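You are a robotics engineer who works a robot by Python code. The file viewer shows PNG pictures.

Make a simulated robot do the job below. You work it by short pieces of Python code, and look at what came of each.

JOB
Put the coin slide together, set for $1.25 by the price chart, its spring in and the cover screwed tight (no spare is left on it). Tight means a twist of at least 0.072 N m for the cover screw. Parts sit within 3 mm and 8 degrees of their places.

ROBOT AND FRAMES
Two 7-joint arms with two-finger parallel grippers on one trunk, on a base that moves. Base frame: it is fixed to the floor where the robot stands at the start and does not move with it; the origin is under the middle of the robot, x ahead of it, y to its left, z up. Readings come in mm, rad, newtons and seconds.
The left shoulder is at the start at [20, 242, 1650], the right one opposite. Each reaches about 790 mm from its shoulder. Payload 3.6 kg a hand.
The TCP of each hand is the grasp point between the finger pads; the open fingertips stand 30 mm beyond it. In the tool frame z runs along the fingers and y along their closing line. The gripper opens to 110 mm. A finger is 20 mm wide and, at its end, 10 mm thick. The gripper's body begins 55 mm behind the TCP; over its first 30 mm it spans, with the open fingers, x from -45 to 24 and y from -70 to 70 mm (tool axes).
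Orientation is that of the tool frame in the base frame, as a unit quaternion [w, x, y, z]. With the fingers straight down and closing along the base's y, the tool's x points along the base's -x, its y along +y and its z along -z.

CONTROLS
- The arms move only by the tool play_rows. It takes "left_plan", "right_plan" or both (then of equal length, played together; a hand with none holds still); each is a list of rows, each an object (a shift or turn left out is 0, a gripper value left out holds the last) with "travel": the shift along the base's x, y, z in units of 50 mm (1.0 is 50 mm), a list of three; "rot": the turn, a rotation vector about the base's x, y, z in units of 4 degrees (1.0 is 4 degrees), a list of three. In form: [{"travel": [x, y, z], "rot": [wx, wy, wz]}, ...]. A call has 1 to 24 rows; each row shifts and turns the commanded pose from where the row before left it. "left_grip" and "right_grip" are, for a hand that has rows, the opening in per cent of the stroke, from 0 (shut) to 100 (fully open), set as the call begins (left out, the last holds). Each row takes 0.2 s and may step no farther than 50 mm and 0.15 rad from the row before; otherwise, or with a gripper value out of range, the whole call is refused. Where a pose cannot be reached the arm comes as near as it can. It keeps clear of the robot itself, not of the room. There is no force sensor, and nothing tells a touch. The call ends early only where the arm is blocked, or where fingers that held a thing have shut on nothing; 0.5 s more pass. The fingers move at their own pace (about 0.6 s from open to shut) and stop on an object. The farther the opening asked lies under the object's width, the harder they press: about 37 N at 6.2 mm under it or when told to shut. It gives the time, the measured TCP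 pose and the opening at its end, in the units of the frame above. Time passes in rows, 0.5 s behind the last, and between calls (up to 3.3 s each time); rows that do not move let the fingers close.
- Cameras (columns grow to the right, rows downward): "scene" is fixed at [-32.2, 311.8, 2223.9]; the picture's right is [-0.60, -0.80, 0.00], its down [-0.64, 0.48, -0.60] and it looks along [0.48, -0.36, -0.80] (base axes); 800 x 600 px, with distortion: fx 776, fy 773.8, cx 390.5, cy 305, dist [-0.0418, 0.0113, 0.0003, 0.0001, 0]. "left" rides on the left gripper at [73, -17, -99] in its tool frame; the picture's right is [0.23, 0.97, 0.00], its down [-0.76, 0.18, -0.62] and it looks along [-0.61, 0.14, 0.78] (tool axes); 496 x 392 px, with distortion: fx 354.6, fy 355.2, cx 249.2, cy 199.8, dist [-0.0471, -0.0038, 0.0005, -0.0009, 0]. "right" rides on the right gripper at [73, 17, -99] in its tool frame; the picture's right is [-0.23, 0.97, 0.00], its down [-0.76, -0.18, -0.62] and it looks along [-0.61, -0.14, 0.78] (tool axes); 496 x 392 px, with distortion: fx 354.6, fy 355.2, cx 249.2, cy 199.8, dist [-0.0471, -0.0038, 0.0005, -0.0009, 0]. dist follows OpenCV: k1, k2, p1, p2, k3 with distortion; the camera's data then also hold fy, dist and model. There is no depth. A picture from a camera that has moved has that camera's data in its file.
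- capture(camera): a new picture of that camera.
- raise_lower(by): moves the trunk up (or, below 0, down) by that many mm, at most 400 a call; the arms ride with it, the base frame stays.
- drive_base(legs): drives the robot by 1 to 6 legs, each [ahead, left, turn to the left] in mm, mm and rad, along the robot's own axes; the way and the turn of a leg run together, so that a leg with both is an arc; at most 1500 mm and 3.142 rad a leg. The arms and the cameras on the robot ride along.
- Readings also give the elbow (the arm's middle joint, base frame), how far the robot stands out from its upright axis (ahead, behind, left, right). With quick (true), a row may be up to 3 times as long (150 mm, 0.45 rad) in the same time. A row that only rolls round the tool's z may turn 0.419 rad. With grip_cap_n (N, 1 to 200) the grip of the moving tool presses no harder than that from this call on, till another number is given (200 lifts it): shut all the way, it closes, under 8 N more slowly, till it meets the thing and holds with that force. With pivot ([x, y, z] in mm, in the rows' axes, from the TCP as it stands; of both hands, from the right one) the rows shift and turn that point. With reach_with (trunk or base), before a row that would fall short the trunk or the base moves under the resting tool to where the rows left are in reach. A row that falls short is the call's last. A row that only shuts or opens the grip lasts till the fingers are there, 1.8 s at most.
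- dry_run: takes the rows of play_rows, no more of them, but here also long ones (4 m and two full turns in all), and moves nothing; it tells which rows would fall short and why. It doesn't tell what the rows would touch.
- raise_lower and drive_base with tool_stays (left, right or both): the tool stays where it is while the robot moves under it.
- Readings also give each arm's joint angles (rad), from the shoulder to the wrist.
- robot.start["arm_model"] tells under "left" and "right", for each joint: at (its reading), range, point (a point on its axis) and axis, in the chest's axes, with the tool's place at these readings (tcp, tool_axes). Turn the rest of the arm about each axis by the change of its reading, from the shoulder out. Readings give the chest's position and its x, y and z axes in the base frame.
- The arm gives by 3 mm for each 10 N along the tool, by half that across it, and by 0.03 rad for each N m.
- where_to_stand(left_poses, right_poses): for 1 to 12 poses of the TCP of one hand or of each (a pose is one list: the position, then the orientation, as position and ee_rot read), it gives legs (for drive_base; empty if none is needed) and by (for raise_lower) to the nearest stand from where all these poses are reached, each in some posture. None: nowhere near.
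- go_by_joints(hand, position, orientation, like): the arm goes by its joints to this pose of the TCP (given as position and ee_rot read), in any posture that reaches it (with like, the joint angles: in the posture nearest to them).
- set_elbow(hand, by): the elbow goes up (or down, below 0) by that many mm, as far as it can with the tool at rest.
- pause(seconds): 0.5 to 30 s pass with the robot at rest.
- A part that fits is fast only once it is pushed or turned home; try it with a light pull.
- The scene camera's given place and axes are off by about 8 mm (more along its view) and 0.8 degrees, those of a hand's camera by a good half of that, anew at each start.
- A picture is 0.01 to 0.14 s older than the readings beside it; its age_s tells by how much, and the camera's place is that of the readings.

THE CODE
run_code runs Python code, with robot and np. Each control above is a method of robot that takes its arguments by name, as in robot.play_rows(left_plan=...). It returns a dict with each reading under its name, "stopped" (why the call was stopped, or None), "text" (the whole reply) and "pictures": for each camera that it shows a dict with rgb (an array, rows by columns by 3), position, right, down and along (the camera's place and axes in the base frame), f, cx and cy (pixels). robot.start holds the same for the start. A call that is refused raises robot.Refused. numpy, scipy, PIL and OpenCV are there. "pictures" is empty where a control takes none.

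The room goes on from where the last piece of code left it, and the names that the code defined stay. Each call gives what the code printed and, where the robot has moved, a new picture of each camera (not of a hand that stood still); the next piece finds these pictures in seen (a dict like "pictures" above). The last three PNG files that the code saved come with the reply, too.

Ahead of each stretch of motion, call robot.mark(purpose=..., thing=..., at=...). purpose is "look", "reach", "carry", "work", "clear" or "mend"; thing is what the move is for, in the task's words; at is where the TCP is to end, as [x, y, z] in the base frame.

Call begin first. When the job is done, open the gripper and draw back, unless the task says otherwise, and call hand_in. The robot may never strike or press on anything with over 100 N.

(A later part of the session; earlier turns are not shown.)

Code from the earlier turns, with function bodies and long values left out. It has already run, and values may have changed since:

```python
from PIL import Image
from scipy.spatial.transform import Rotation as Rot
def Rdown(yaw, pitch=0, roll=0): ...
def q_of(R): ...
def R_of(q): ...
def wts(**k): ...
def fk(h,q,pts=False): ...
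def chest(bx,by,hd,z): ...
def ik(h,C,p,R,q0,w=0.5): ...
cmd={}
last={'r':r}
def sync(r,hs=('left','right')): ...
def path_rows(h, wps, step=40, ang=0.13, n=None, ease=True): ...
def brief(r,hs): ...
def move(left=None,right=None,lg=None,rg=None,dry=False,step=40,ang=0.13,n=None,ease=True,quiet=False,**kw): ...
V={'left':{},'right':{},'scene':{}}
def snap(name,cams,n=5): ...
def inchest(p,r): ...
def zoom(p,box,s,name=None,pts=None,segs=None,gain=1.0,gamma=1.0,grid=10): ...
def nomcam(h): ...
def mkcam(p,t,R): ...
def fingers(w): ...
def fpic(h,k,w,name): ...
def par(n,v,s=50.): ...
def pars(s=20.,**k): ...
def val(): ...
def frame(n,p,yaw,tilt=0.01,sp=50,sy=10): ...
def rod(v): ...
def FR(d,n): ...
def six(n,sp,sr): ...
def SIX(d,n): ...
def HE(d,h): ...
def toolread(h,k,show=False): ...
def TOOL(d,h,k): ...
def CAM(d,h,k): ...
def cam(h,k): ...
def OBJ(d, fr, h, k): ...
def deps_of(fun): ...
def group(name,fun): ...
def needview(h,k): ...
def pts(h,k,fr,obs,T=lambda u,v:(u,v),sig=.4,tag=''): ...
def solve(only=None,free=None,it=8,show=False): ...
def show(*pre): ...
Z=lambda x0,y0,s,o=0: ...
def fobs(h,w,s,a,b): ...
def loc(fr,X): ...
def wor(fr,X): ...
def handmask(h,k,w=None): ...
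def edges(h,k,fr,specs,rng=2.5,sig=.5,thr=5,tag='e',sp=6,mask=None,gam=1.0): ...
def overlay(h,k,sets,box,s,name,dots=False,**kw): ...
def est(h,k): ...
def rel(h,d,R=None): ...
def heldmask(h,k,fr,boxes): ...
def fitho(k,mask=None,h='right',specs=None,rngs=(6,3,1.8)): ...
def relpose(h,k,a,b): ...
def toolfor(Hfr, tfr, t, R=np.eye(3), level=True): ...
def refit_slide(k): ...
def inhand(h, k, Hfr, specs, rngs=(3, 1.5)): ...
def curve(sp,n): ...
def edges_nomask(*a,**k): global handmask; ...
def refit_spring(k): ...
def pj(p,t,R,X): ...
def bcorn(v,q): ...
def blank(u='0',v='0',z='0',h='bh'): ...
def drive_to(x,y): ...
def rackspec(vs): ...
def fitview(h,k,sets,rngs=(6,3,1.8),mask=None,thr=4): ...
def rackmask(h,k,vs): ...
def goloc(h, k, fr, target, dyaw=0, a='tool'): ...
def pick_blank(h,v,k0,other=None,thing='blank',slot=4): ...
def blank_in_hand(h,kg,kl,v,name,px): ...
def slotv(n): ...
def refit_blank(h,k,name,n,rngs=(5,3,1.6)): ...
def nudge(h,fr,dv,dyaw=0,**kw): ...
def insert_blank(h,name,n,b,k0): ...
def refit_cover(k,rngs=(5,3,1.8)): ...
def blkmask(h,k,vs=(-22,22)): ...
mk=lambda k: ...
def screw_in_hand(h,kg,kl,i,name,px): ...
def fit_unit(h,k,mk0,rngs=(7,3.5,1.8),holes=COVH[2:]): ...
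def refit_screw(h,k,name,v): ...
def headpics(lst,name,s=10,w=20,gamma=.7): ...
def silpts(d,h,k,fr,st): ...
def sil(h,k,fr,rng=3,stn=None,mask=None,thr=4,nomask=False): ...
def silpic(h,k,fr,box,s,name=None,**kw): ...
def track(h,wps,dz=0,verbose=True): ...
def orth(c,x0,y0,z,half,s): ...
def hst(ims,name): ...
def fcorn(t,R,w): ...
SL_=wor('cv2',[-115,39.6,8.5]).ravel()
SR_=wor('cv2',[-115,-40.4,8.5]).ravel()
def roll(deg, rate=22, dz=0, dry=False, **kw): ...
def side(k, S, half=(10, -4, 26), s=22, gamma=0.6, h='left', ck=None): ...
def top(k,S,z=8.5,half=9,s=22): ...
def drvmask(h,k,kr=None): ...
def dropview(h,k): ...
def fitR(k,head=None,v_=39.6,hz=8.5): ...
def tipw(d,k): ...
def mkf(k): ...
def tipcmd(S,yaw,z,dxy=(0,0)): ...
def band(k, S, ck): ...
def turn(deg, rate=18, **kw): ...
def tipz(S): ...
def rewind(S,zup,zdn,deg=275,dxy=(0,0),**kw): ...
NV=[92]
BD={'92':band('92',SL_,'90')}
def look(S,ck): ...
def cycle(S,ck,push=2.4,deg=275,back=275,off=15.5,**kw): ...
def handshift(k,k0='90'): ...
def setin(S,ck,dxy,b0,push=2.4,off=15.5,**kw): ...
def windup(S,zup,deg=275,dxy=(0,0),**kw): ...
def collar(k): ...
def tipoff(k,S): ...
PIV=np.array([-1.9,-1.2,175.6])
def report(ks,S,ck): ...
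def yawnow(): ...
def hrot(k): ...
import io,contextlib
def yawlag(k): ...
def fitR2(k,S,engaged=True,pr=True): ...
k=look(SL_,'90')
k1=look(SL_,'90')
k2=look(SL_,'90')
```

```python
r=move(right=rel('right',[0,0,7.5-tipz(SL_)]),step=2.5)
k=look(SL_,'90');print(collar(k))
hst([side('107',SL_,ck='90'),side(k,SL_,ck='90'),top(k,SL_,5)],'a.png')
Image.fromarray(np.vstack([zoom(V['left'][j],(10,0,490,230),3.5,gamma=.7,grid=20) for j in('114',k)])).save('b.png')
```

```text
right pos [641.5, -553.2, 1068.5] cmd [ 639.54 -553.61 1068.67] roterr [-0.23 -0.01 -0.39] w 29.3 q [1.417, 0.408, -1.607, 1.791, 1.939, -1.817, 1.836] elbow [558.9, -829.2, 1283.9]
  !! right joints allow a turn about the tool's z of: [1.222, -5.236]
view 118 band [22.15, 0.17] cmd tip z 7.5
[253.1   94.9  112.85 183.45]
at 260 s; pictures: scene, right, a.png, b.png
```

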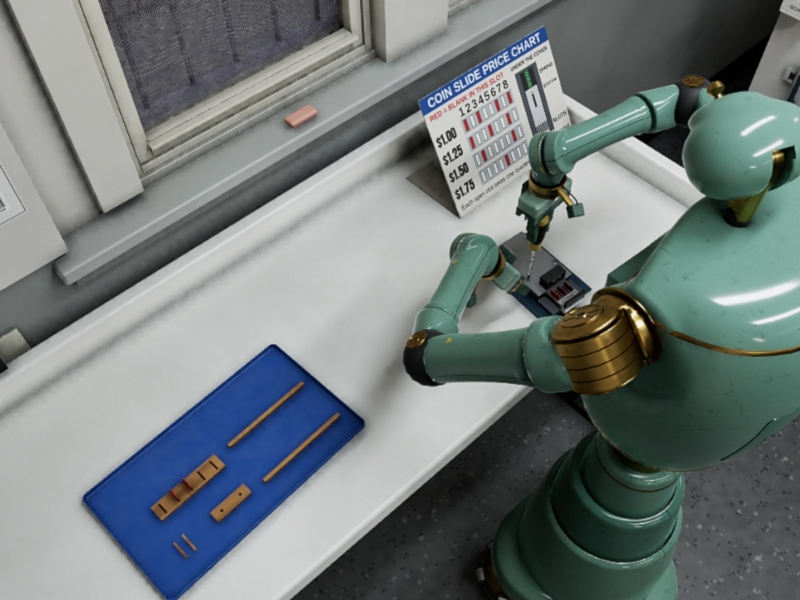

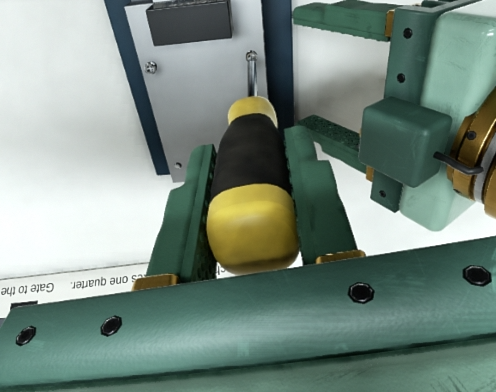

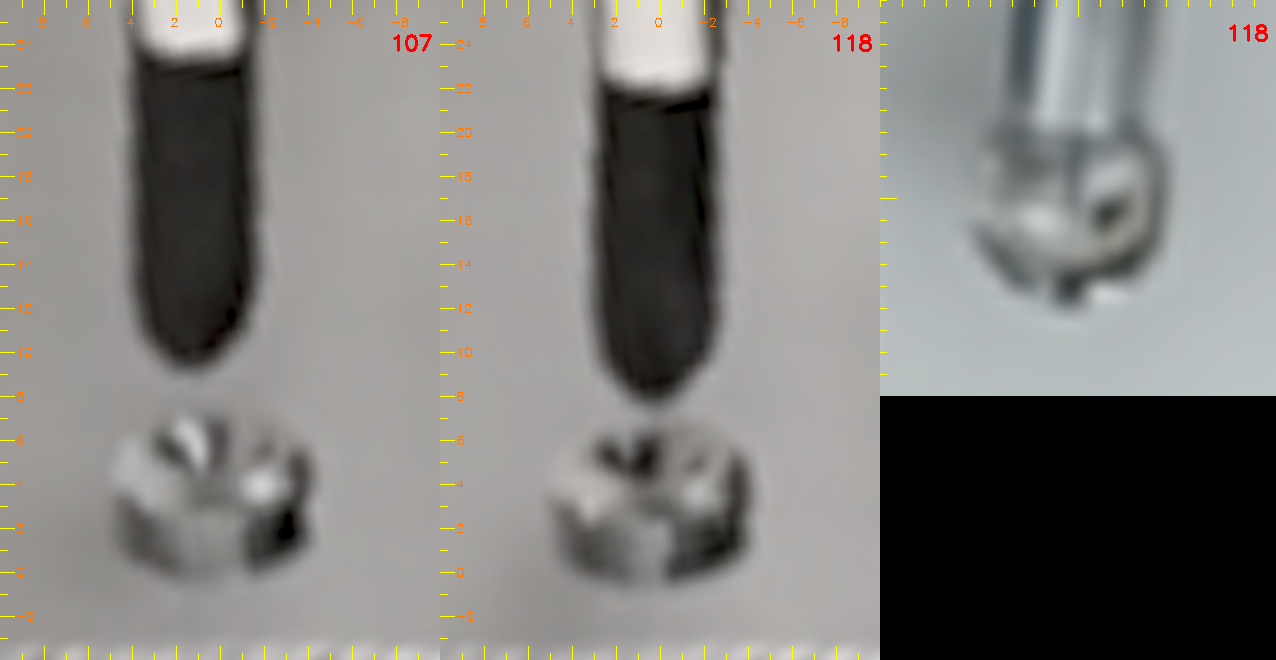

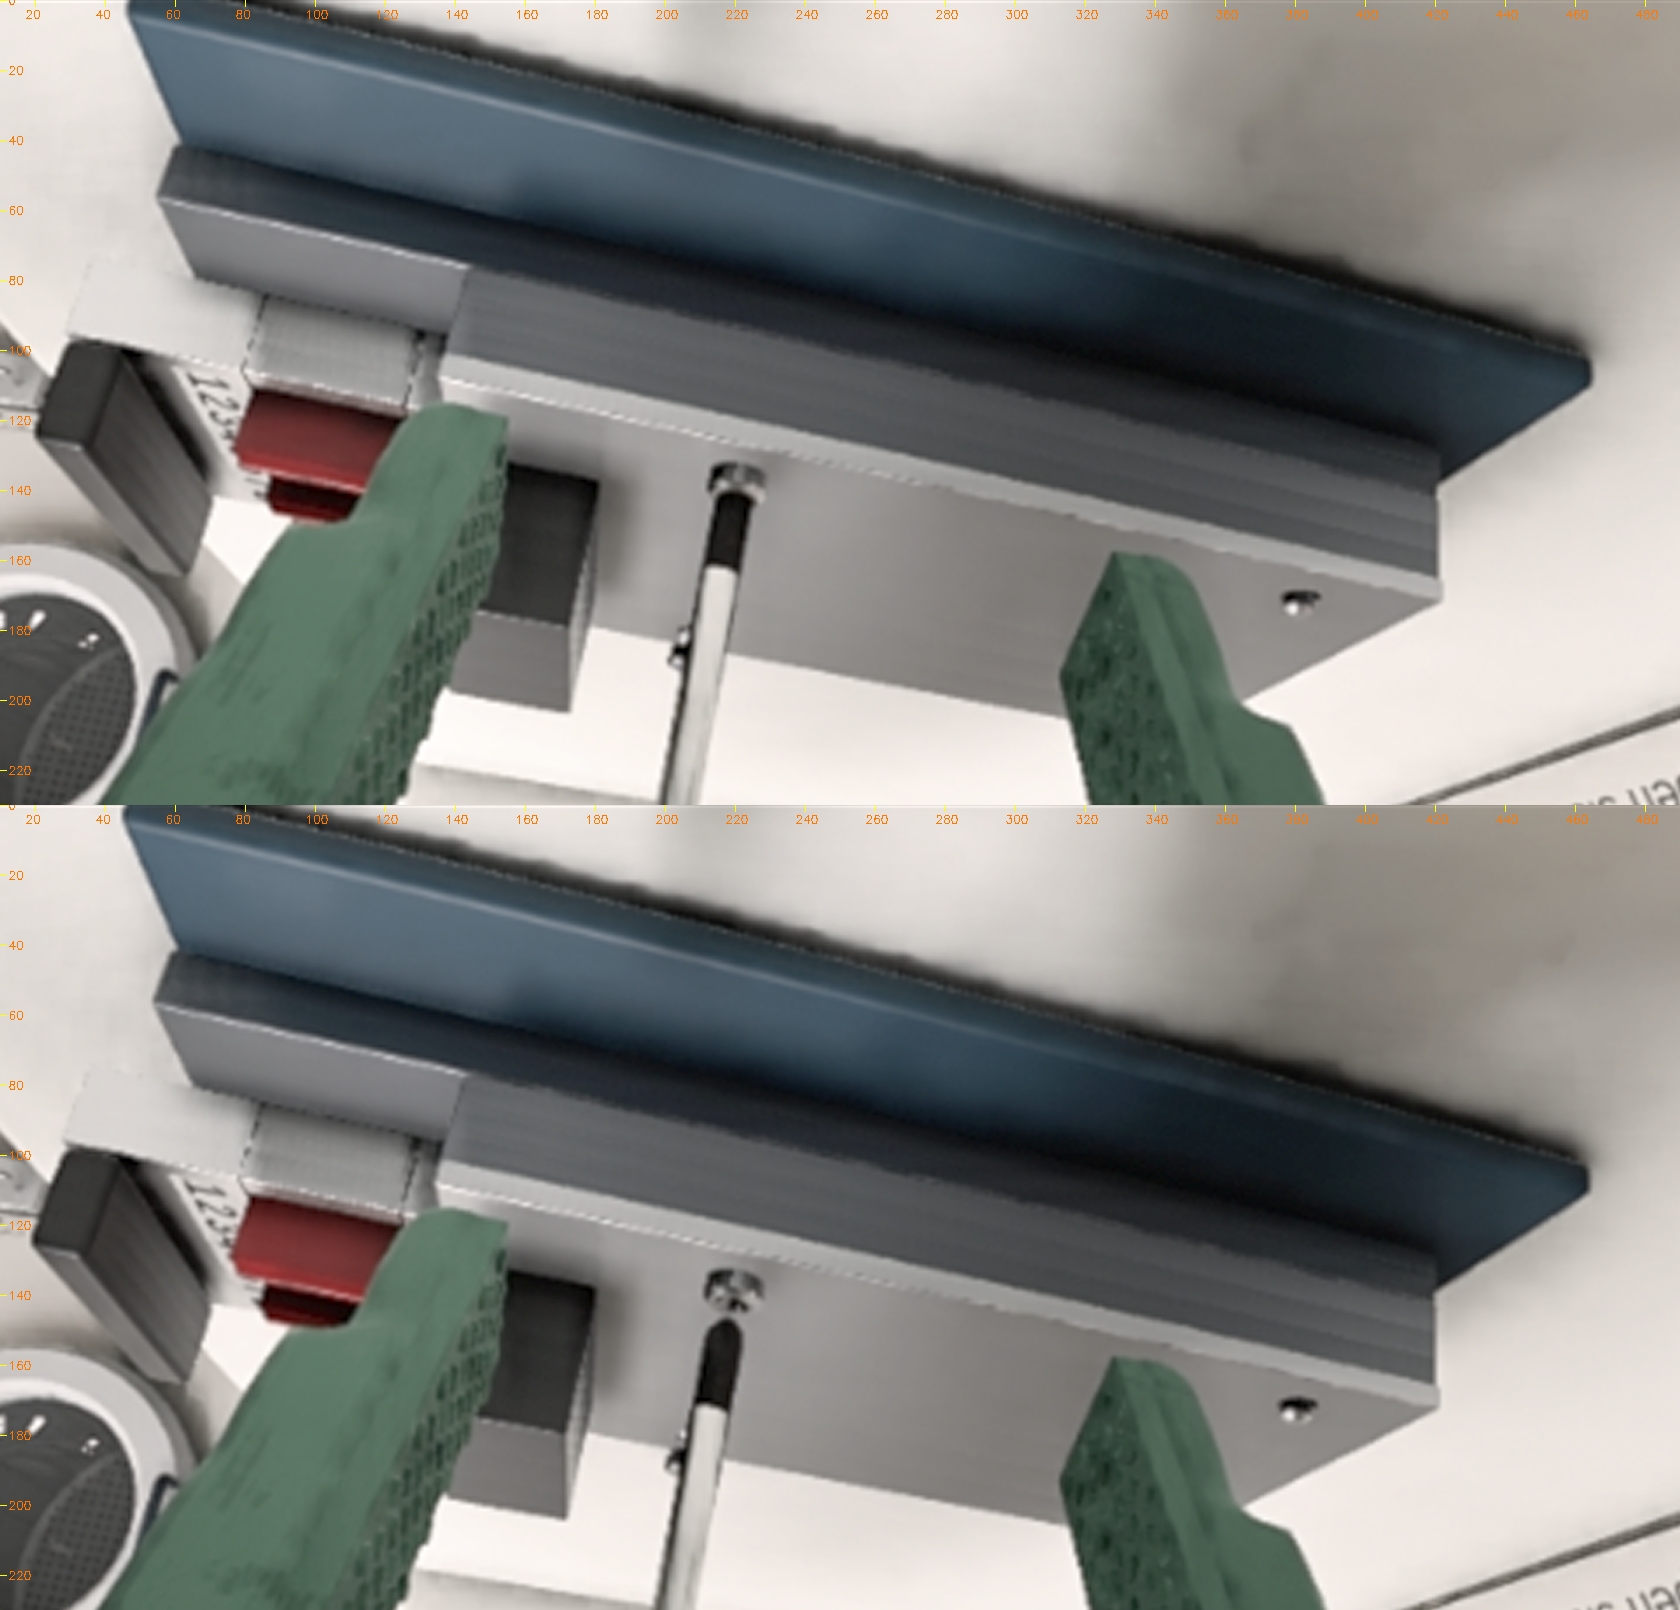

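```python
hst([side(j,SL_,ck='90',half=(7,-10,11),s=26) for j in('90','107','108','114','118')],'a.png')
cl=cam('left','90');print((cl['position'][2]-885.5)/(cl['position'][1]-SL_[1]-7),val()['cW'],val()['chv'],val()['chF'])
```

```text
0.5142041153923526 50.099261153295835 40.03011303701962 3.1113524192350357
at 260 s; pictures: a.png
```

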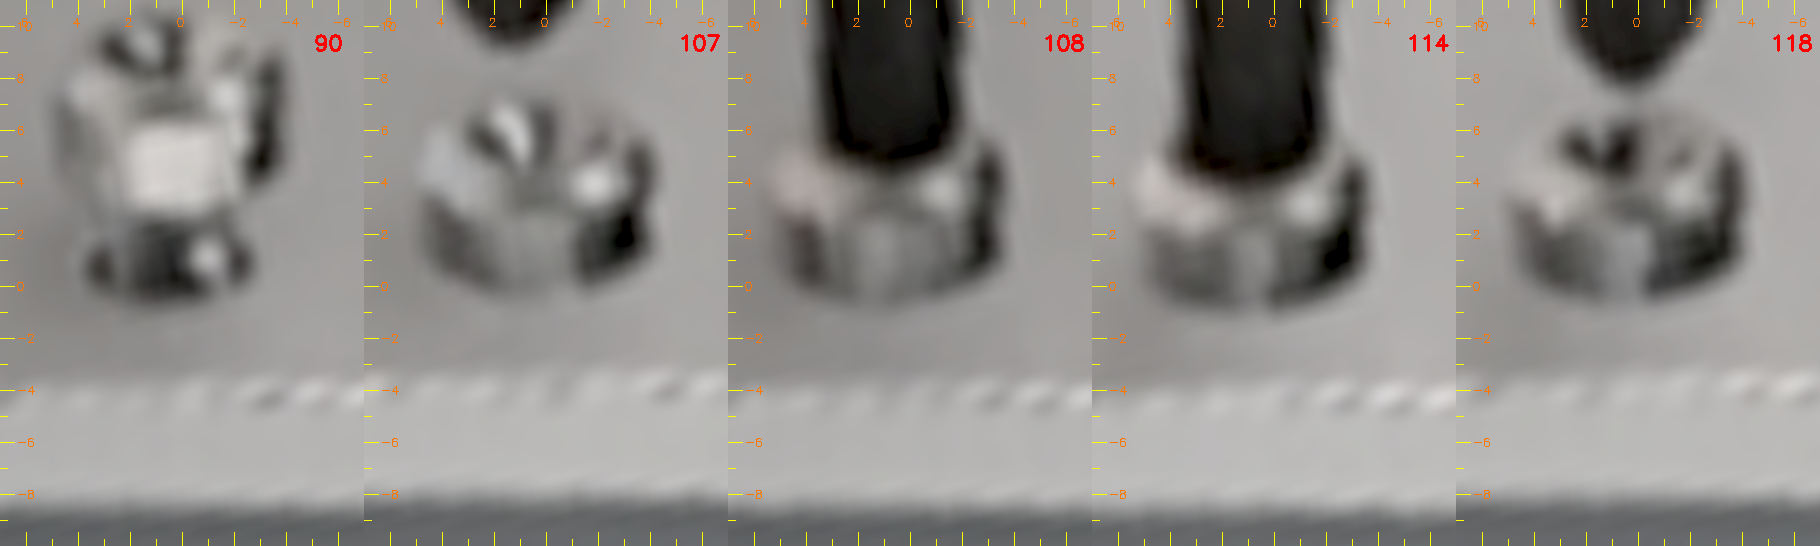

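```python
SR2=SR_+[-.5,0,0]
tipoffs=np.array([642.8,-552.4,0])+Rdown(280).apply(PIV)-SL_;tipoffs[2]=0;print(tipoffs)
g=tipcmd(SR2,65,12.5,tipoffs[:2])
robot.mark(purpose='carry',thing='screwdriver to the right cover screw',at=[float(x) for x in g[0]])
r=move(right=[(cmd['right'][0]+[0,-6,12],Rdown(15)),(g[0]+[0,6,4],Rdown(58)),g],ang=.145)
r=turn(212,rate=22)
```

```text
[-0.72 -0.02  0.  ]
right pos [640.5, -636.9, 1071.9] cmd [ 638.79 -635.69 1073.67] roterr [ 0.1   0.06 -0.32] w 29.3 q [1.292, 0.658, -1.44, 1.923, 1.939, -1.941, 0.742] elbow [520.2, -905.1, 1264.4]
  !! right joints allow a turn about the tool's z of: [2.443, -4.189]
right pos [642.7, -633.2, 1073.0] cmd [ 641.64 -632.44 1073.67] roterr [-0.25  0.07 -0.19] w 29.3 q [0.925, 0.52, -0.974, 1.906, 2.033, -2.494, -2.747] elbow [498.9, -866.2, 1176.9]
  !! right joints allow a turn about the tool's z of: [6.109, -0.349]
at 265 s; pictures: scene, right
```

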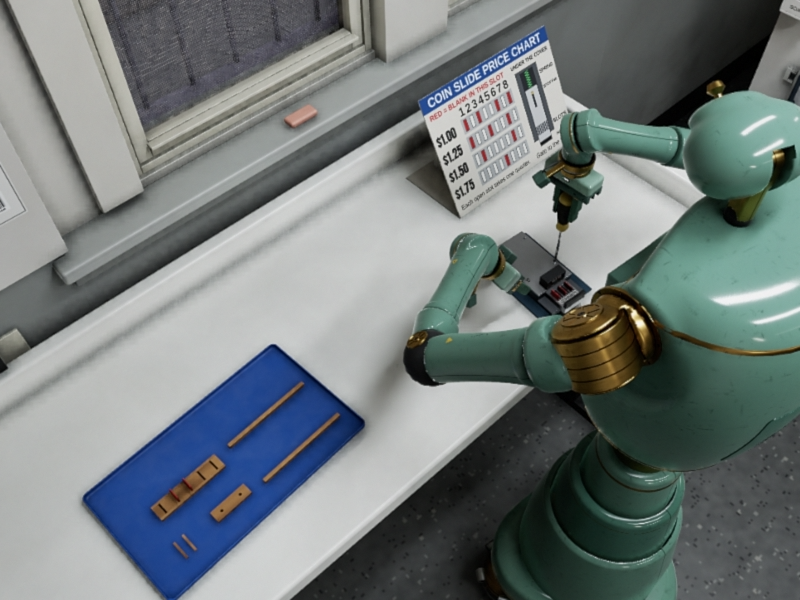

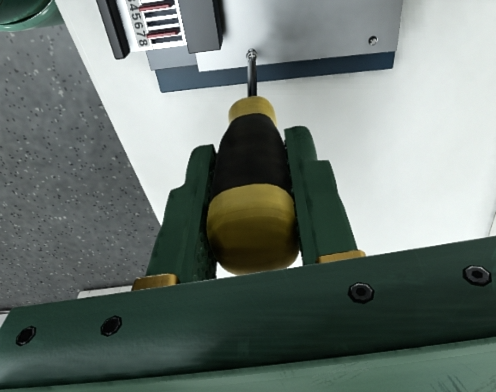

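```python
k=look(SR2,'90');print(collar(k),tipoff(k,SR_))
hst([side(k,SR2,ck='90'),np.vstack([top(k,SR_,8.5),top(k,SL_,4.5)]),zoom(V['right'][k],(220,40,285,130),7,gamma=.8)],'a.png')
```

```text
view 119 band [27.2, 0.65] cmd tip z 12.5
[252.08  94.45 112.8  183.5 ] [-0.23  1.13 11.01]
at 265 s; pictures: a.png
```

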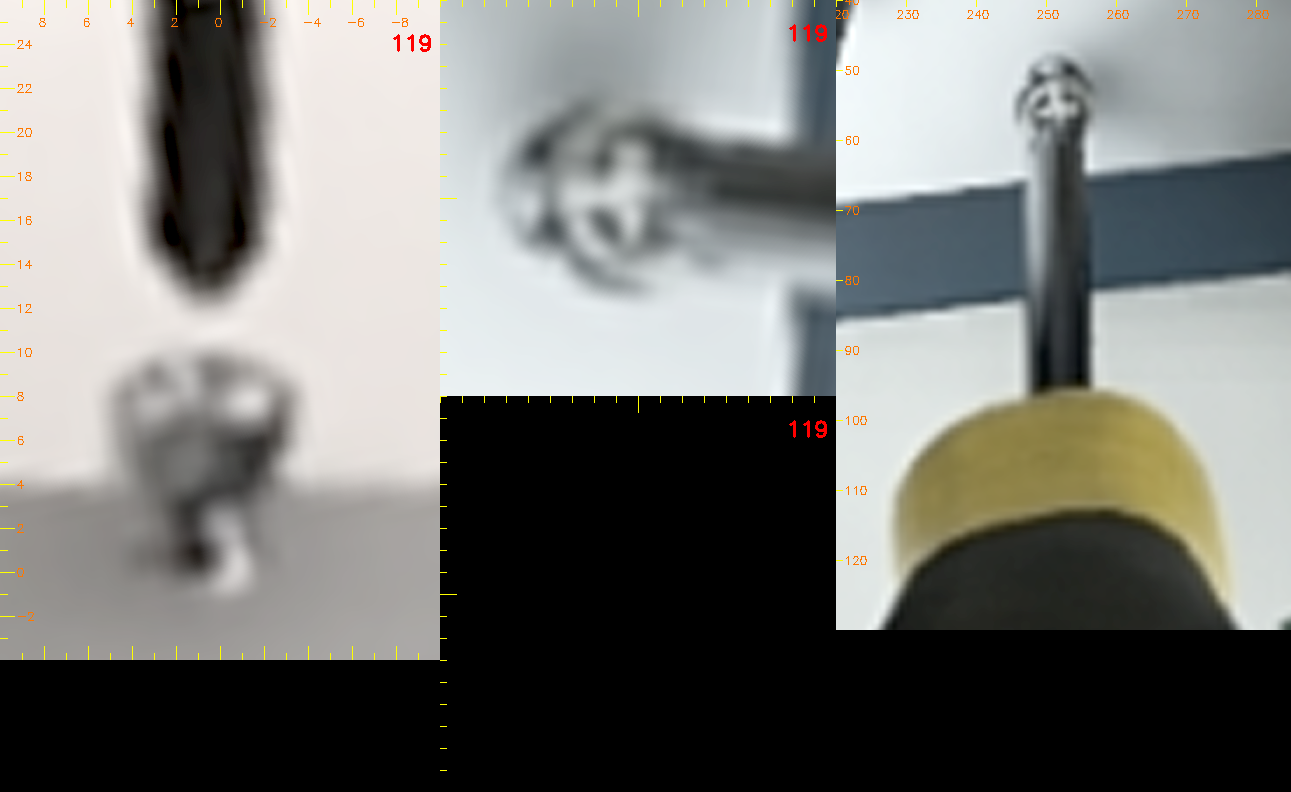

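```python
def tipoff(k,S):
    with contextlib.redirect_stdout(io.StringIO()): fitR(k)
    dc=collar(k)-collar('90');d=val();t,R=TOOL(d,'right',k)
    return t+R@np.array([d['tp_x']-1.4*dc[2],d['tp_y']+.3,d['tp_z']])-(S-[0,0,8.5])
print(tipoff('119',SR_))
robot.mark(purpose='work',thing='right cover screw',at=[float(x) for x in cmd['right'][0]+[0,0,-10]])
k,ok=setin(SR2,'90',(0,.4),20.6,push=2.1);ks=[k];print(tipoff(k,SR_))
if ok:
    turn(-272);ks.append(look(SR2,'90'))
hst([side(k,SR2,ck='90') for k in ks]+[top(ks[-1],SR_,8)],'a.png')
```

```text
[-0.5  -0.25 11.01]
right pos [641.9, -630.8, 1065.6] cmd [ 641.64 -632.04 1064.17] roterr [-0.25  0.07 -0.35] w 29.3 q [0.888, 0.504, -0.948, 1.899, 2.012, -2.517, -2.745] elbow [491.3, -863.6, 1169.5]
  !! right joints allow a turn about the tool's z of: [6.109, -0.349]
view 120 band [21.0, 1.1] cmd tip z 3.0
[-0.54  0.22  5.11]
right pos [639.4, -634.4, 1067.0] cmd [ 638.68 -633.05 1064.17] roterr [ 0.    0.   -0.41] w 29.3 q [1.333, 0.653, -1.513, 1.915, 1.916, -1.866, 1.77] elbow [524.4, -898.9, 1273.9]
  !! right joints allow a turn about the tool's z of: [1.222, -5.061]
view 121 band [20.55, 0.72] cmd tip z 3.0
at 270 s; pictures: scene, right, a.png
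```

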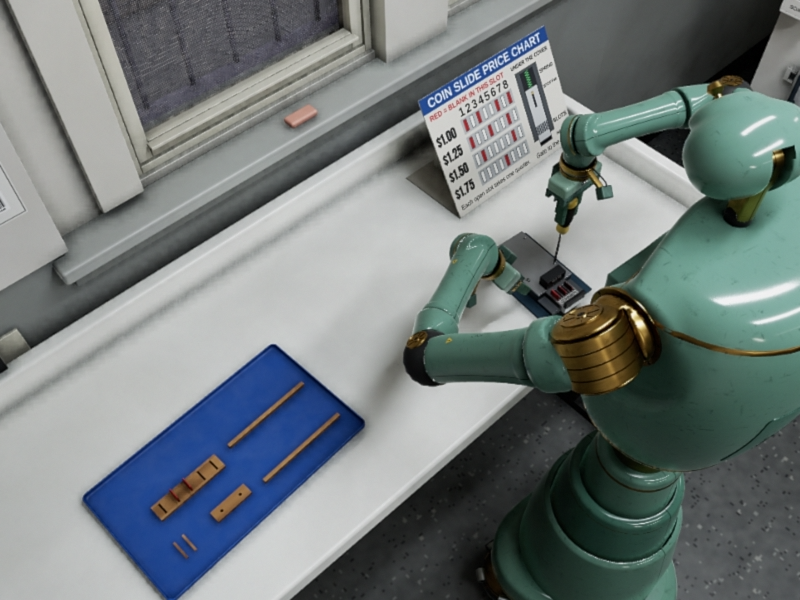

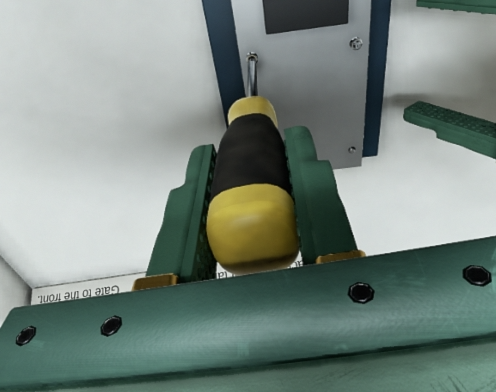

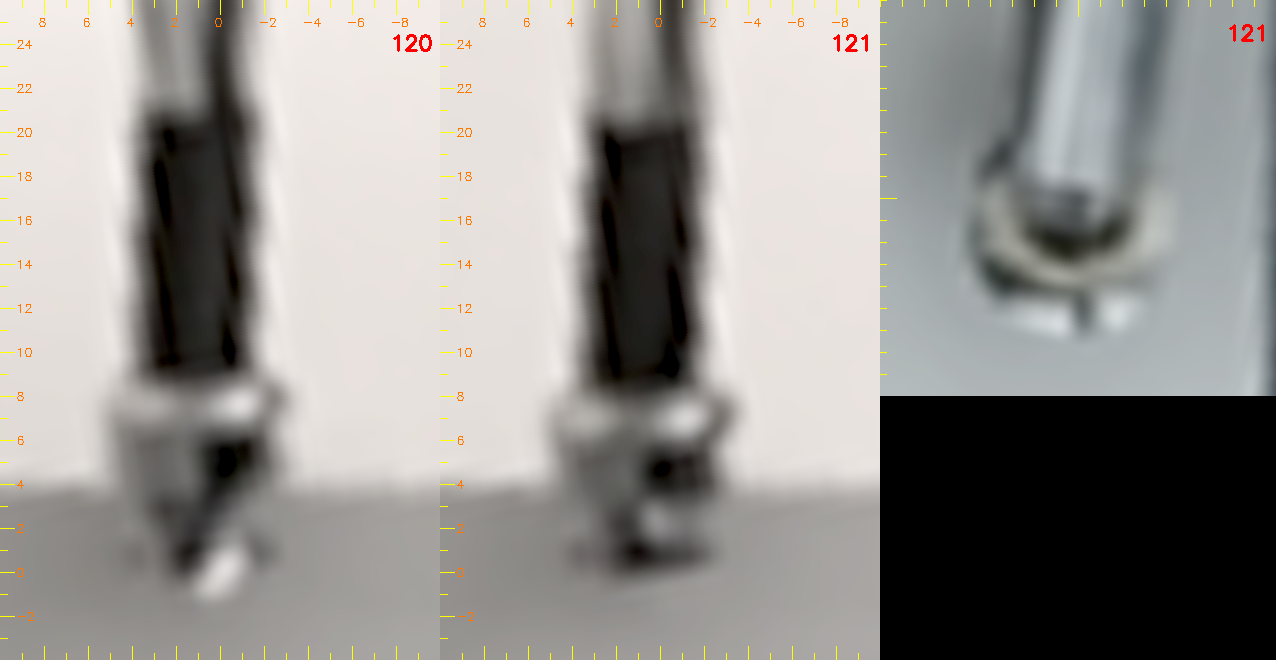

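```python
_brief=brief
def brief(r,hs):
    for h in hs: print(h,'pos',r[h+'_position'],'cmd',cmd[h][0],'roterr',np.degrees((R_of(r[h+'_ee_rot'])*cmd[h][1].inv()).as_rotvec()),'w',r[h+'_gripper_width'],'q',r[h+'_joint angles'])
    for l in r['text'].split('\n'):
        if not l.startswith(('left_','right_','time_s','trunk travel','robot x','stands out','chest ','left joints allow','right joints allow')): print('  !!',l)
    if r['stopped']: print('STOPPED',r['stopped'])
def cycle2(b0,push=2.4):
    windup(SR2,b0-15.9+7.0);k=look(SR2,'90');o=tipoff(k,SR_);e=np.array([BD[k][1]-.6,o[1]+.1]);print('off',e,o)
    if np.abs(e).max()>2.5 or abs(BD[k][0]-(b0+6.1))>1.5: return [k],False
    k1,ok=setin(SR2,'90',-e*.8*(np.abs(e)>.4),b0,push=push,off=15.9)
    if not -.5<BD[k1][0]-b0<.75: return [k,k1],False
    turn(-275);k2=look(SR2,'90');print('advance',round(b0-BD[k2][0],2))
    return [k2],.2<b0-BD[k2][0]<1.0
ks=[]
for i in range(3):
    kk,ok=cycle2(BD[str(NV[0])][0]);ks+=kk
    if not ok: break
hst([side(k,SR2,ck='90') for k in ks]+[top(ks[-1],SR_,6)],'a.png')
```

```text
right pos [642.2, -633.1, 1072.9] cmd [ 641.53 -632.   1072.82] roterr [-0.09  0.07 -0.18] w 29.3 q [0.909, 0.513, -0.955, 1.909, 2.04, -2.519, -2.782]
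view 122 band [26.9, 0.75] cmd tip z 11.65
off [0.15 0.55] [-0.54  0.45 11.14]
right pos [642.1, -633.1, 1066.1] cmd [ 641.53 -632.43 1063.42] roterr [ 0.07  0.09 -0.34] w 29.3 q [0.885, 0.508, -0.941, 1.902, 2.009, -2.51, -2.805]
view 123 band [20.7, 1.05] cmd tip z 2.25
right pos [638.8, -633.2, 1064.9] cmd [ 638.68 -633.48 1063.42] roterr [-0.1  -0.35 -0.41] w 29.3 q [1.33, 0.653, -1.513, 1.923, 1.906, -1.866, 1.778]
view 124 band [19.7, 0.82] cmd tip z 2.25
advance 0.85
right pos [642.0, -633.8, 1072.7] cmd [ 641.53 -632.43 1071.97] roterr [ 0.07  0.09 -0.27] w 29.3 q [0.885, 0.51, -0.929, 1.913, 2.04, -2.545, -2.78]
view 125 band [26.0, 0.87] cmd tip z 10.8
off [ 0.27 -1.23] [-0.24 -1.33  9.76]
right pos [642.8, -630.0, 1066.3] cmd [ 641.53 -631.45 1062.57] roterr [-0.07 -0.09 -0.59] w 29.3 q [0.869, 0.497, -0.927, 1.904, 2.012, -2.541, -2.787]
view 126 band [19.75, 1.12] cmd tip z 1.4
right pos [639.3, -631.7, 1064.1] cmd [ 638.68 -632.5  1062.57] roterr [-0.8  -0.03  0.04] w 29.3 q [1.339, 0.641, -1.525, 1.908, 1.916, -1.871, 1.777]
view 127 band [19.3, 0.92] cmd tip z 1.4
advance 0.4
right pos [643.2, -630.5, 1069.7] cmd [ 641.53 -631.45 1071.57] roterr [-0.25  0.06 -0.18] w 29.3 q [0.895, 0.499, -0.941, 1.902, 2.044, -2.546, -2.77]
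view 128 band [25.1, 0.75] cmd tip z 10.4
off [0.15 0.7 ] [-0.5   0.6   8.95]
right pos [643.4, -631.4, 1065.4] cmd [ 641.53 -632.01 1062.17] roterr [-0.34  0.13 -0.67] w 29.3 q [0.878, 0.494, -0.934, 1.895, 2.018, -2.541, -2.784]
view 129 band [18.95, 1.35] cmd tip z 1.0
right pos [640.0, -633.0, 1064.2] cmd [ 638.68 -633.06 1062.17] roterr [-0.57 -0.02 -0.41] w 29.3 q [1.316, 0.642, -1.499, 1.909, 1.916, -1.894, 1.785]
view 130 band [18.55, 0.67] cmd tip z 1.0
advance 0.75
at 296 s; pictures: scene, a.png
```

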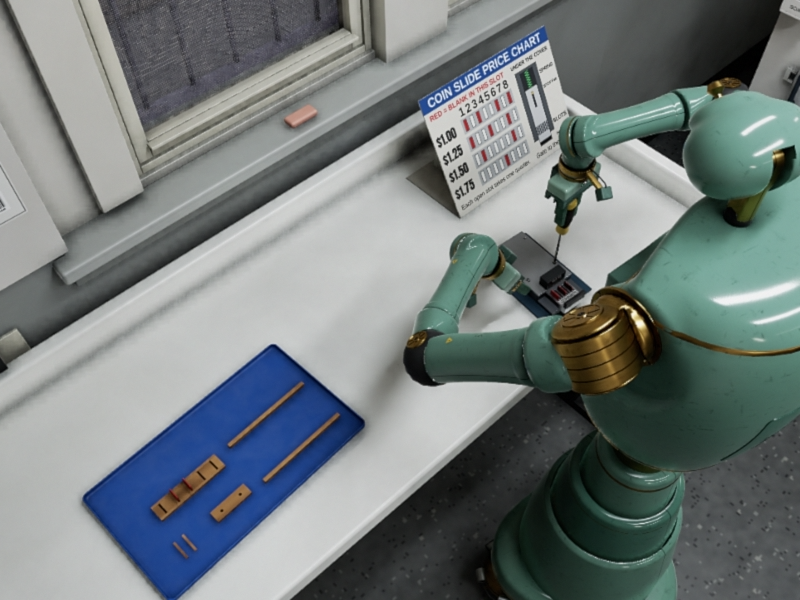

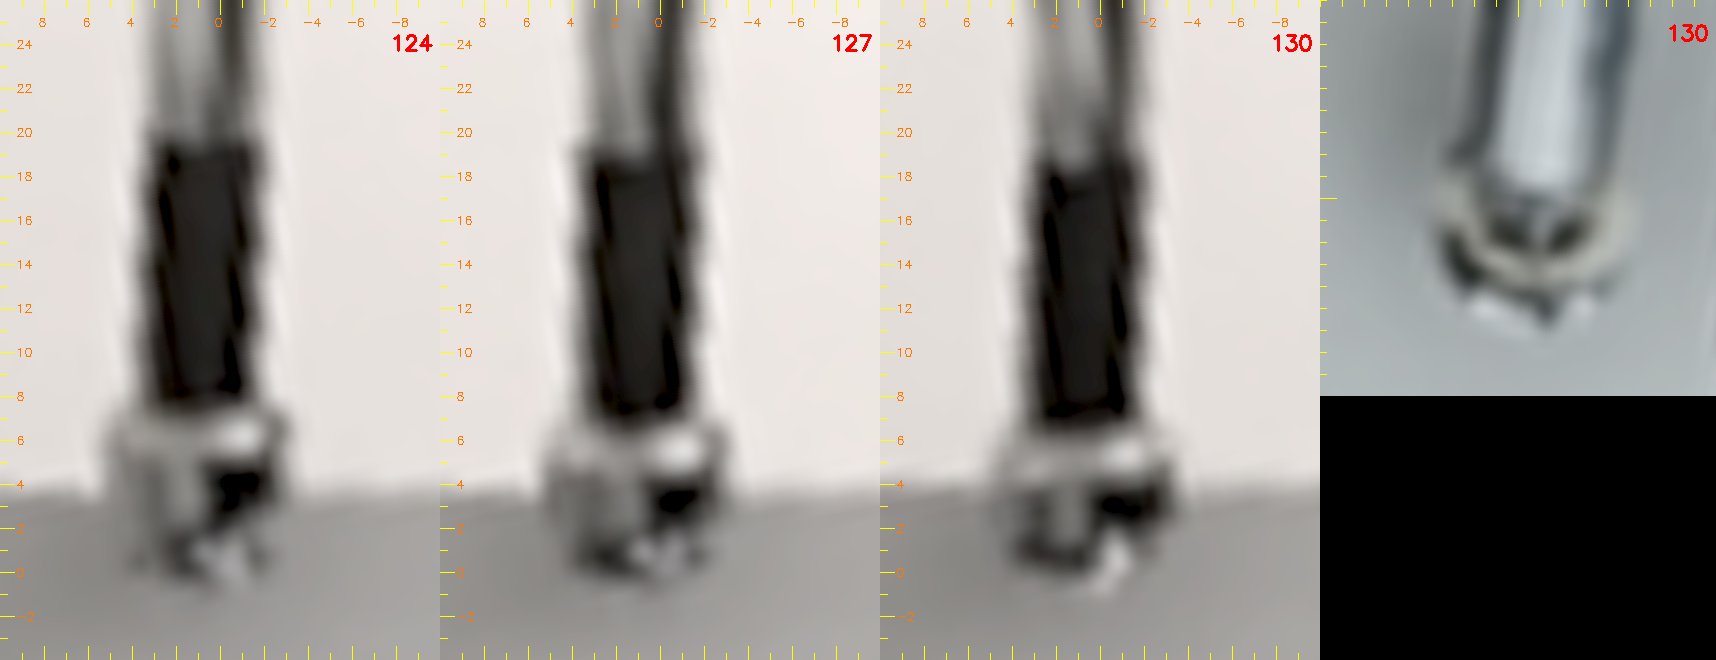

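```python
ks=[]
for i in range(2):
    kk,ok=cycle2(BD[str(NV[0])][0]);ks+=kk
    if not ok: break
hst([side(k,SR2,ck='90') for k in ks]+[top(ks[-1],SR_,5)],'a.png')
```

```text
right pos [641.4, -631.4, 1069.7] cmd [ 641.53 -632.01 1070.82] roterr [-0.16 -0.01 -0.51] w 29.3 q [0.876, 0.496, -0.923, 1.909, 2.039, -2.562, -2.763]
view 131 band [24.4, 0.42] cmd tip z 9.65
off [-0.18  0.21] [-0.98  0.11  8.28]
right pos [642.2, -632.2, 1064.5] cmd [ 641.53 -632.01 1061.42] roterr [ 0.01 -0.16 -0.67] w 29.3 q [0.852, 0.49, -0.909, 1.901, 2.009, -2.555, -2.784]
view 132 band [18.5, 1.2] cmd tip z 0.25
right pos [639.6, -632.5, 1063.7] cmd [ 638.68 -633.06 1061.42] roterr [-0.57 -0.02 -0.41] w 29.3 q [1.321, 0.641, -1.508, 1.909, 1.911, -1.887, 1.787]
view 133 band [17.85, 1.1] cmd tip z 0.25
advance 0.7
right pos [642.3, -631.2, 1068.8] cmd [ 641.53 -632.01 1070.12] roterr [-0.34  0.13 -0.34] w 29.3 q [0.887, 0.499, -0.937, 1.902, 2.032, -2.545, -2.777]
view 134 band [23.25, 0.42] cmd tip z 8.95
off [-0.18  0.06] [-0.85 -0.04  7.09]
right pos [641.7, -630.6, 1063.8] cmd [ 641.53 -632.01 1060.72] roterr [-0.26  0.22 -0.76] w 29.3 q [0.869, 0.492, -0.932, 1.894, 2.007, -2.539, -2.787]
view 135 band [18.05, 1.15] cmd tip z -0.45
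right pos [639.6, -631.4, 1063.9] cmd [ 638.68 -633.06 1060.72] roterr [-0.68 -0.14 -0.53] w 29.3 q [1.312, 0.641, -1.499, 1.911, 1.909, -1.894, 1.791]
view 136 band [17.4, 0.82] cmd tip z -0.45
advance 0.45
at 314 s; pictures: scene, a.png
```

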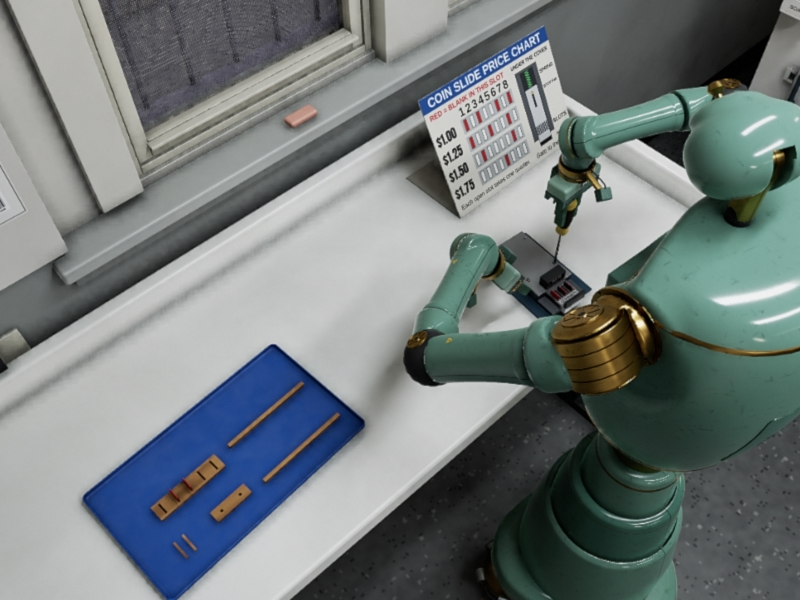

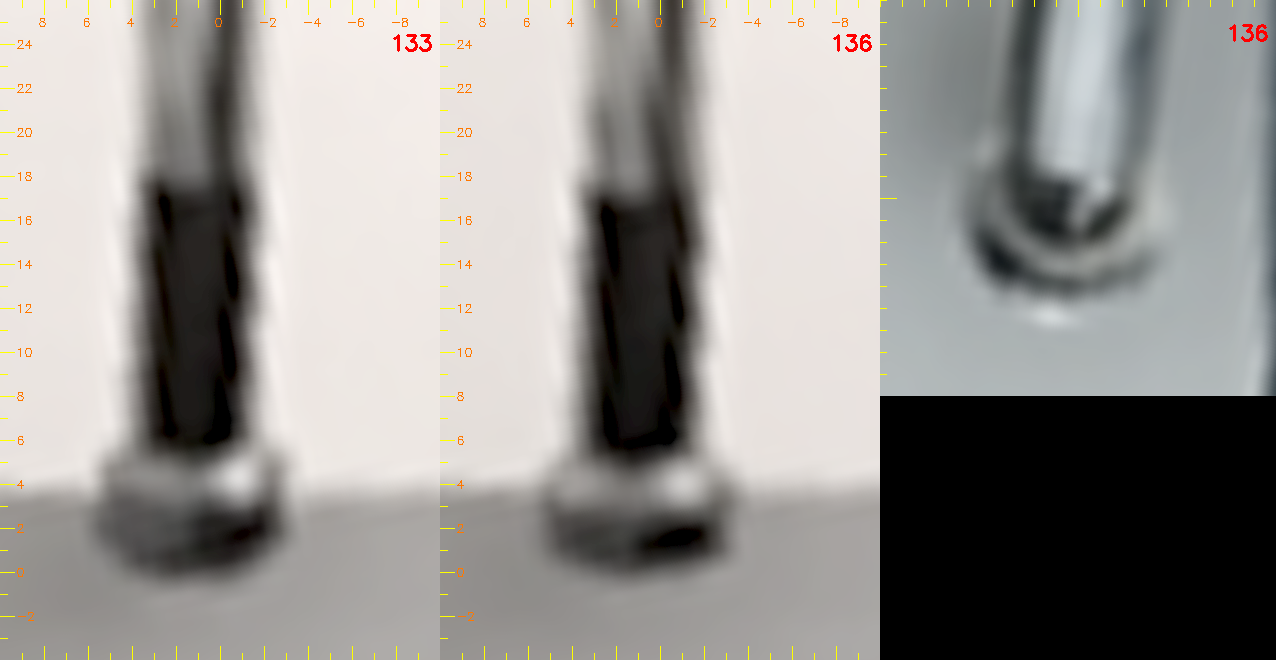

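```python
k=look(SR2,'90');fitR2(k,SR_)
b0=17.4
windup(SR2,b0-15.9+7.2);k=look(SR2,'90');o=tipoff(k,SR_);e=np.array([BD[k][1]-.6,o[1]+.1]);print('off',e,o);ks=[k]
assert np.abs(e).max()<2.5
k1,ok=setin(SR2,'90',-e*.8*(np.abs(e)>.4),b0,push=4.0,off=15.9);ks.append(k1)
if -.6<BD[k1][0]-b0<.75:
    turn(-170,rate=16);ks.append(look(SR2,'90'));fitR2(ks[-1],SR_)
hst([side(k,SR2,ck='90') for k in ks]+[top(ks[0],SR_,5)],'a.png')
```

```text
view 137 band [17.4, 0.82] cmd tip z -0.45
137 lag [-0.87 -0.04 -0.36] {'eng': (3, 1.75), 'cv2:e': (29, 0.51), 'ho:e': (30, 0.4)}
right pos [643.4, -632.7, 1069.2] cmd [ 641.53 -632.01 1069.87] roterr [-0.16 -0.01 -0.67] w 29.3 q [0.88, 0.497, -0.925, 1.904, 2.04, -2.557, -2.765]
view 138 band [23.7, 0.37] cmd tip z 8.7
off [-0.23 -0.43] [-0.92 -0.53  7.71]
right pos [641.9, -631.0, 1061.8] cmd [ 641.53 -631.67 1058.67] roterr [-0.09  0.07 -0.76] w 29.3 q [0.86, 0.487, -0.918, 1.892, 2.012, -2.553, -2.782]
view 139 band [17.15, 1.32] cmd tip z -2.5
right pos [643.1, -637.2, 1062.4] cmd [ 640.2  -635.94 1058.67] roterr [-0.54 -0.18 -0.62] w 29.3 q [1.136, 0.623, -1.278, 1.906, 1.92, -2.103, 0.007]
view 140 band [16.85, 1.17] cmd tip z -2.5
140 lag [-0.63 -0.19 -0.26] {'eng': (3, 3.2), 'cv2:e': (53, 0.59), 'ho:e': (16, 0.71)}
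at 322 s; pictures: scene, right, a.png
```

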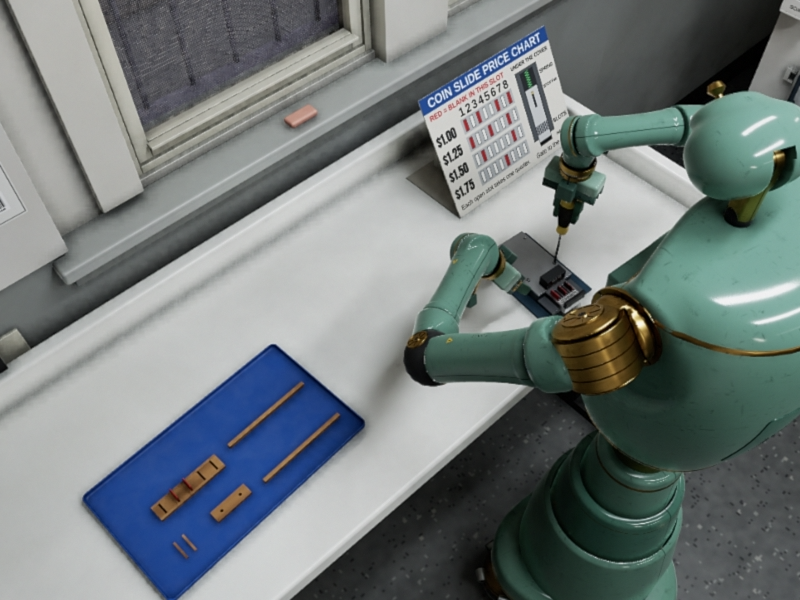

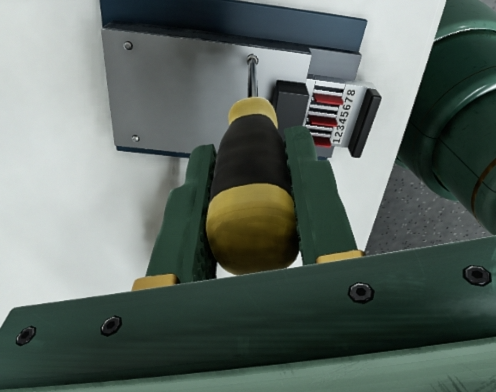

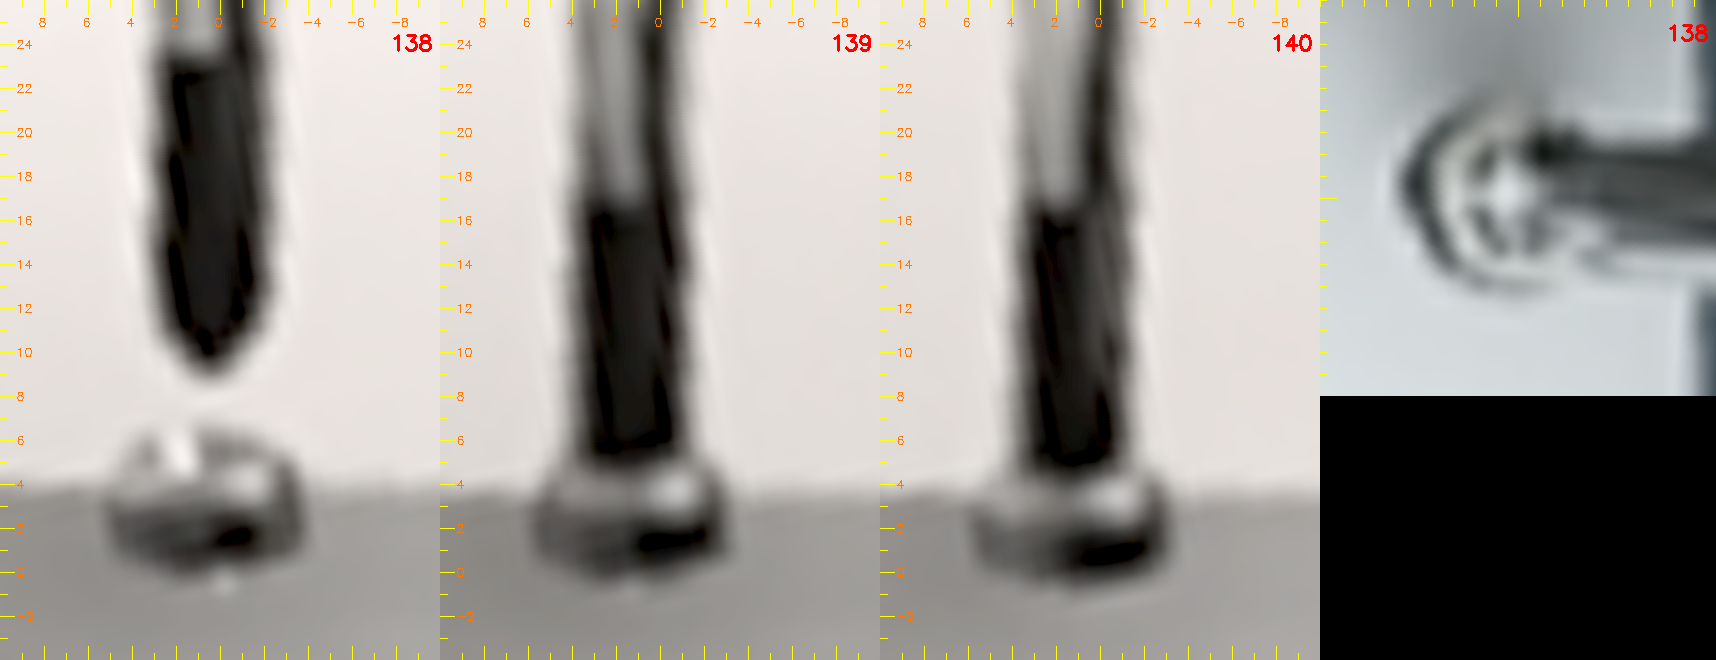

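```python
k=look(SR2,'90');print(yawnow());fitR2(k,SR_);print(hrot(k))
```

```text
view 141 band [16.85, 1.17] cmd tip z -2.5
109.99999999999996
141 lag [-0.63 -0.2  -0.26] {'eng': (3, 3.2), 'cv2:e': (53, 0.58), 'ho:e': (16, 0.71)}
[190.8  186.3  183.65 182.95 185.85]
at 322 s; pictures: none, as the robot has not moved
```

```python
def snug(deg,**kw):
    p,R=cmd['right'];pv=R.apply(PIV);n=int(np.ceil(abs(deg)/12));w=np.r_[.6,np.ones(max(n-1,0)),.4,0]
    r=robot.play_rows(right_plan=[{'rot':[0,0,float(deg*a/w.sum()/4)]} for a in w],pivot=[float(x) for x in pv],**kw);last['r']=r
    R2=Rot.from_euler('z',deg,degrees=True)*R;cmd['right']=(p+pv-R2.apply(PIV),R2);brief(r,['right'])
    assert not r['stopped']
    k=look(SR2,'90');print('yaw',round(yawnow(),1));e=fitR2(k,SR2,engaged=False);print(hrot(k)-hrot('141'));return k,e[2]
ks=['141'];k,e=snug(-55);ks.append(k)
hst([side(k,SR2,ck='90') for k in ks],'a.png')
```

```text
right pos [638.2, -634.9, 1062.5] cmd [ 638.61 -634.62 1058.67] roterr [-0.46 -0.37 -0.23] w 29.3 q [1.211, 0.641, -1.381, 1.918, 1.902, -2.0, 0.941]
view 142 band [17.0, 1.02] cmd tip z -2.5
yaw 55.0
142 lag [-0.84 -0.41  0.32] {'cv2:e': (29, 0.69), 'ho:e': (33, 0.57)}
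[0.25 0.2  0.3  0.25 0.2 ]
at 323 s; pictures: scene, right, a.png
```

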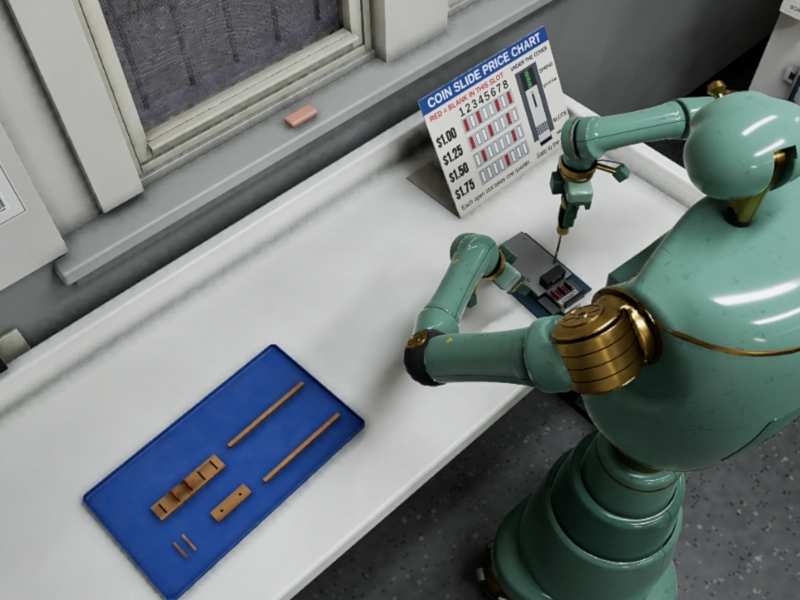

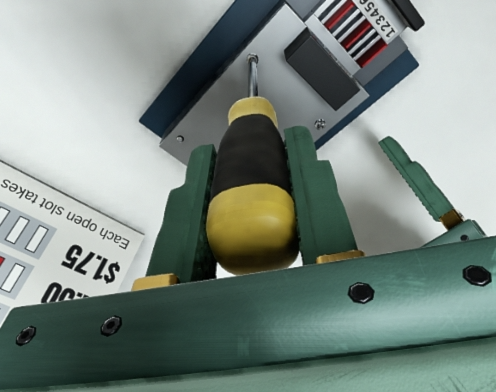

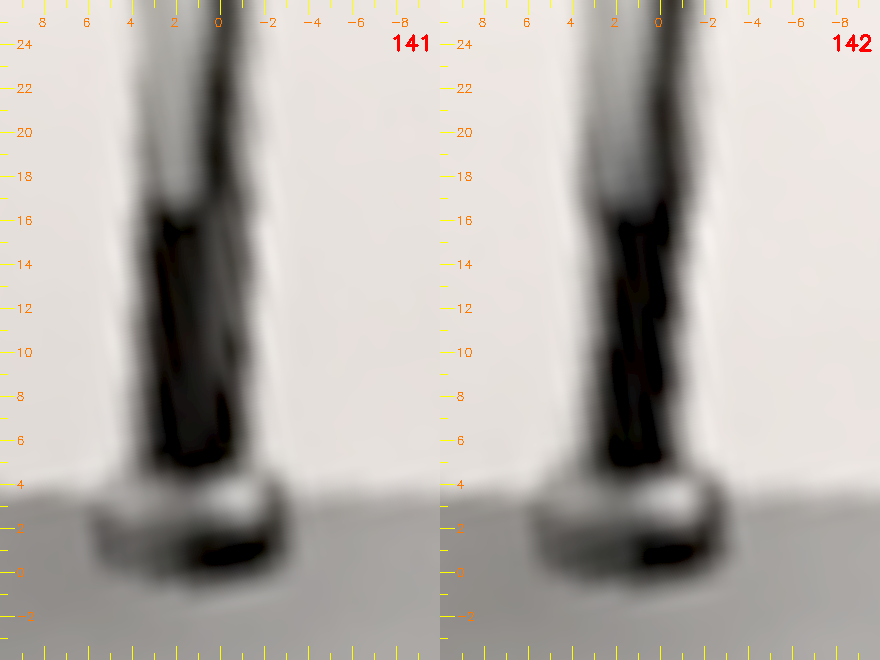

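```python
k,e=snug(-50);ks.append(k)
hst([side(k,SR2,ck='90') for k in ks]+[np.vstack([top('137',SR_,5),top(k,SR_,5)])],'a.png')
```

```text
right pos [639.8, -631.4, 1062.4] cmd [ 638.68 -632.72 1058.67] roterr [-0.67 -0.49  0.5 ] w 29.3 q [1.281, 0.639, -1.466, 1.918, 1.899, -1.925, 1.789]
view 143 band [16.8, 0.97] cmd tip z -2.5
yaw 5.0
143 lag [-0.82 -0.46  0.63] {'cv2:e': (28, 0.37), 'ho:e': (30, 0.36)}
[0.3  0.35 0.45 0.4  0.2 ]
at 325 s; pictures: scene, right, a.png
```

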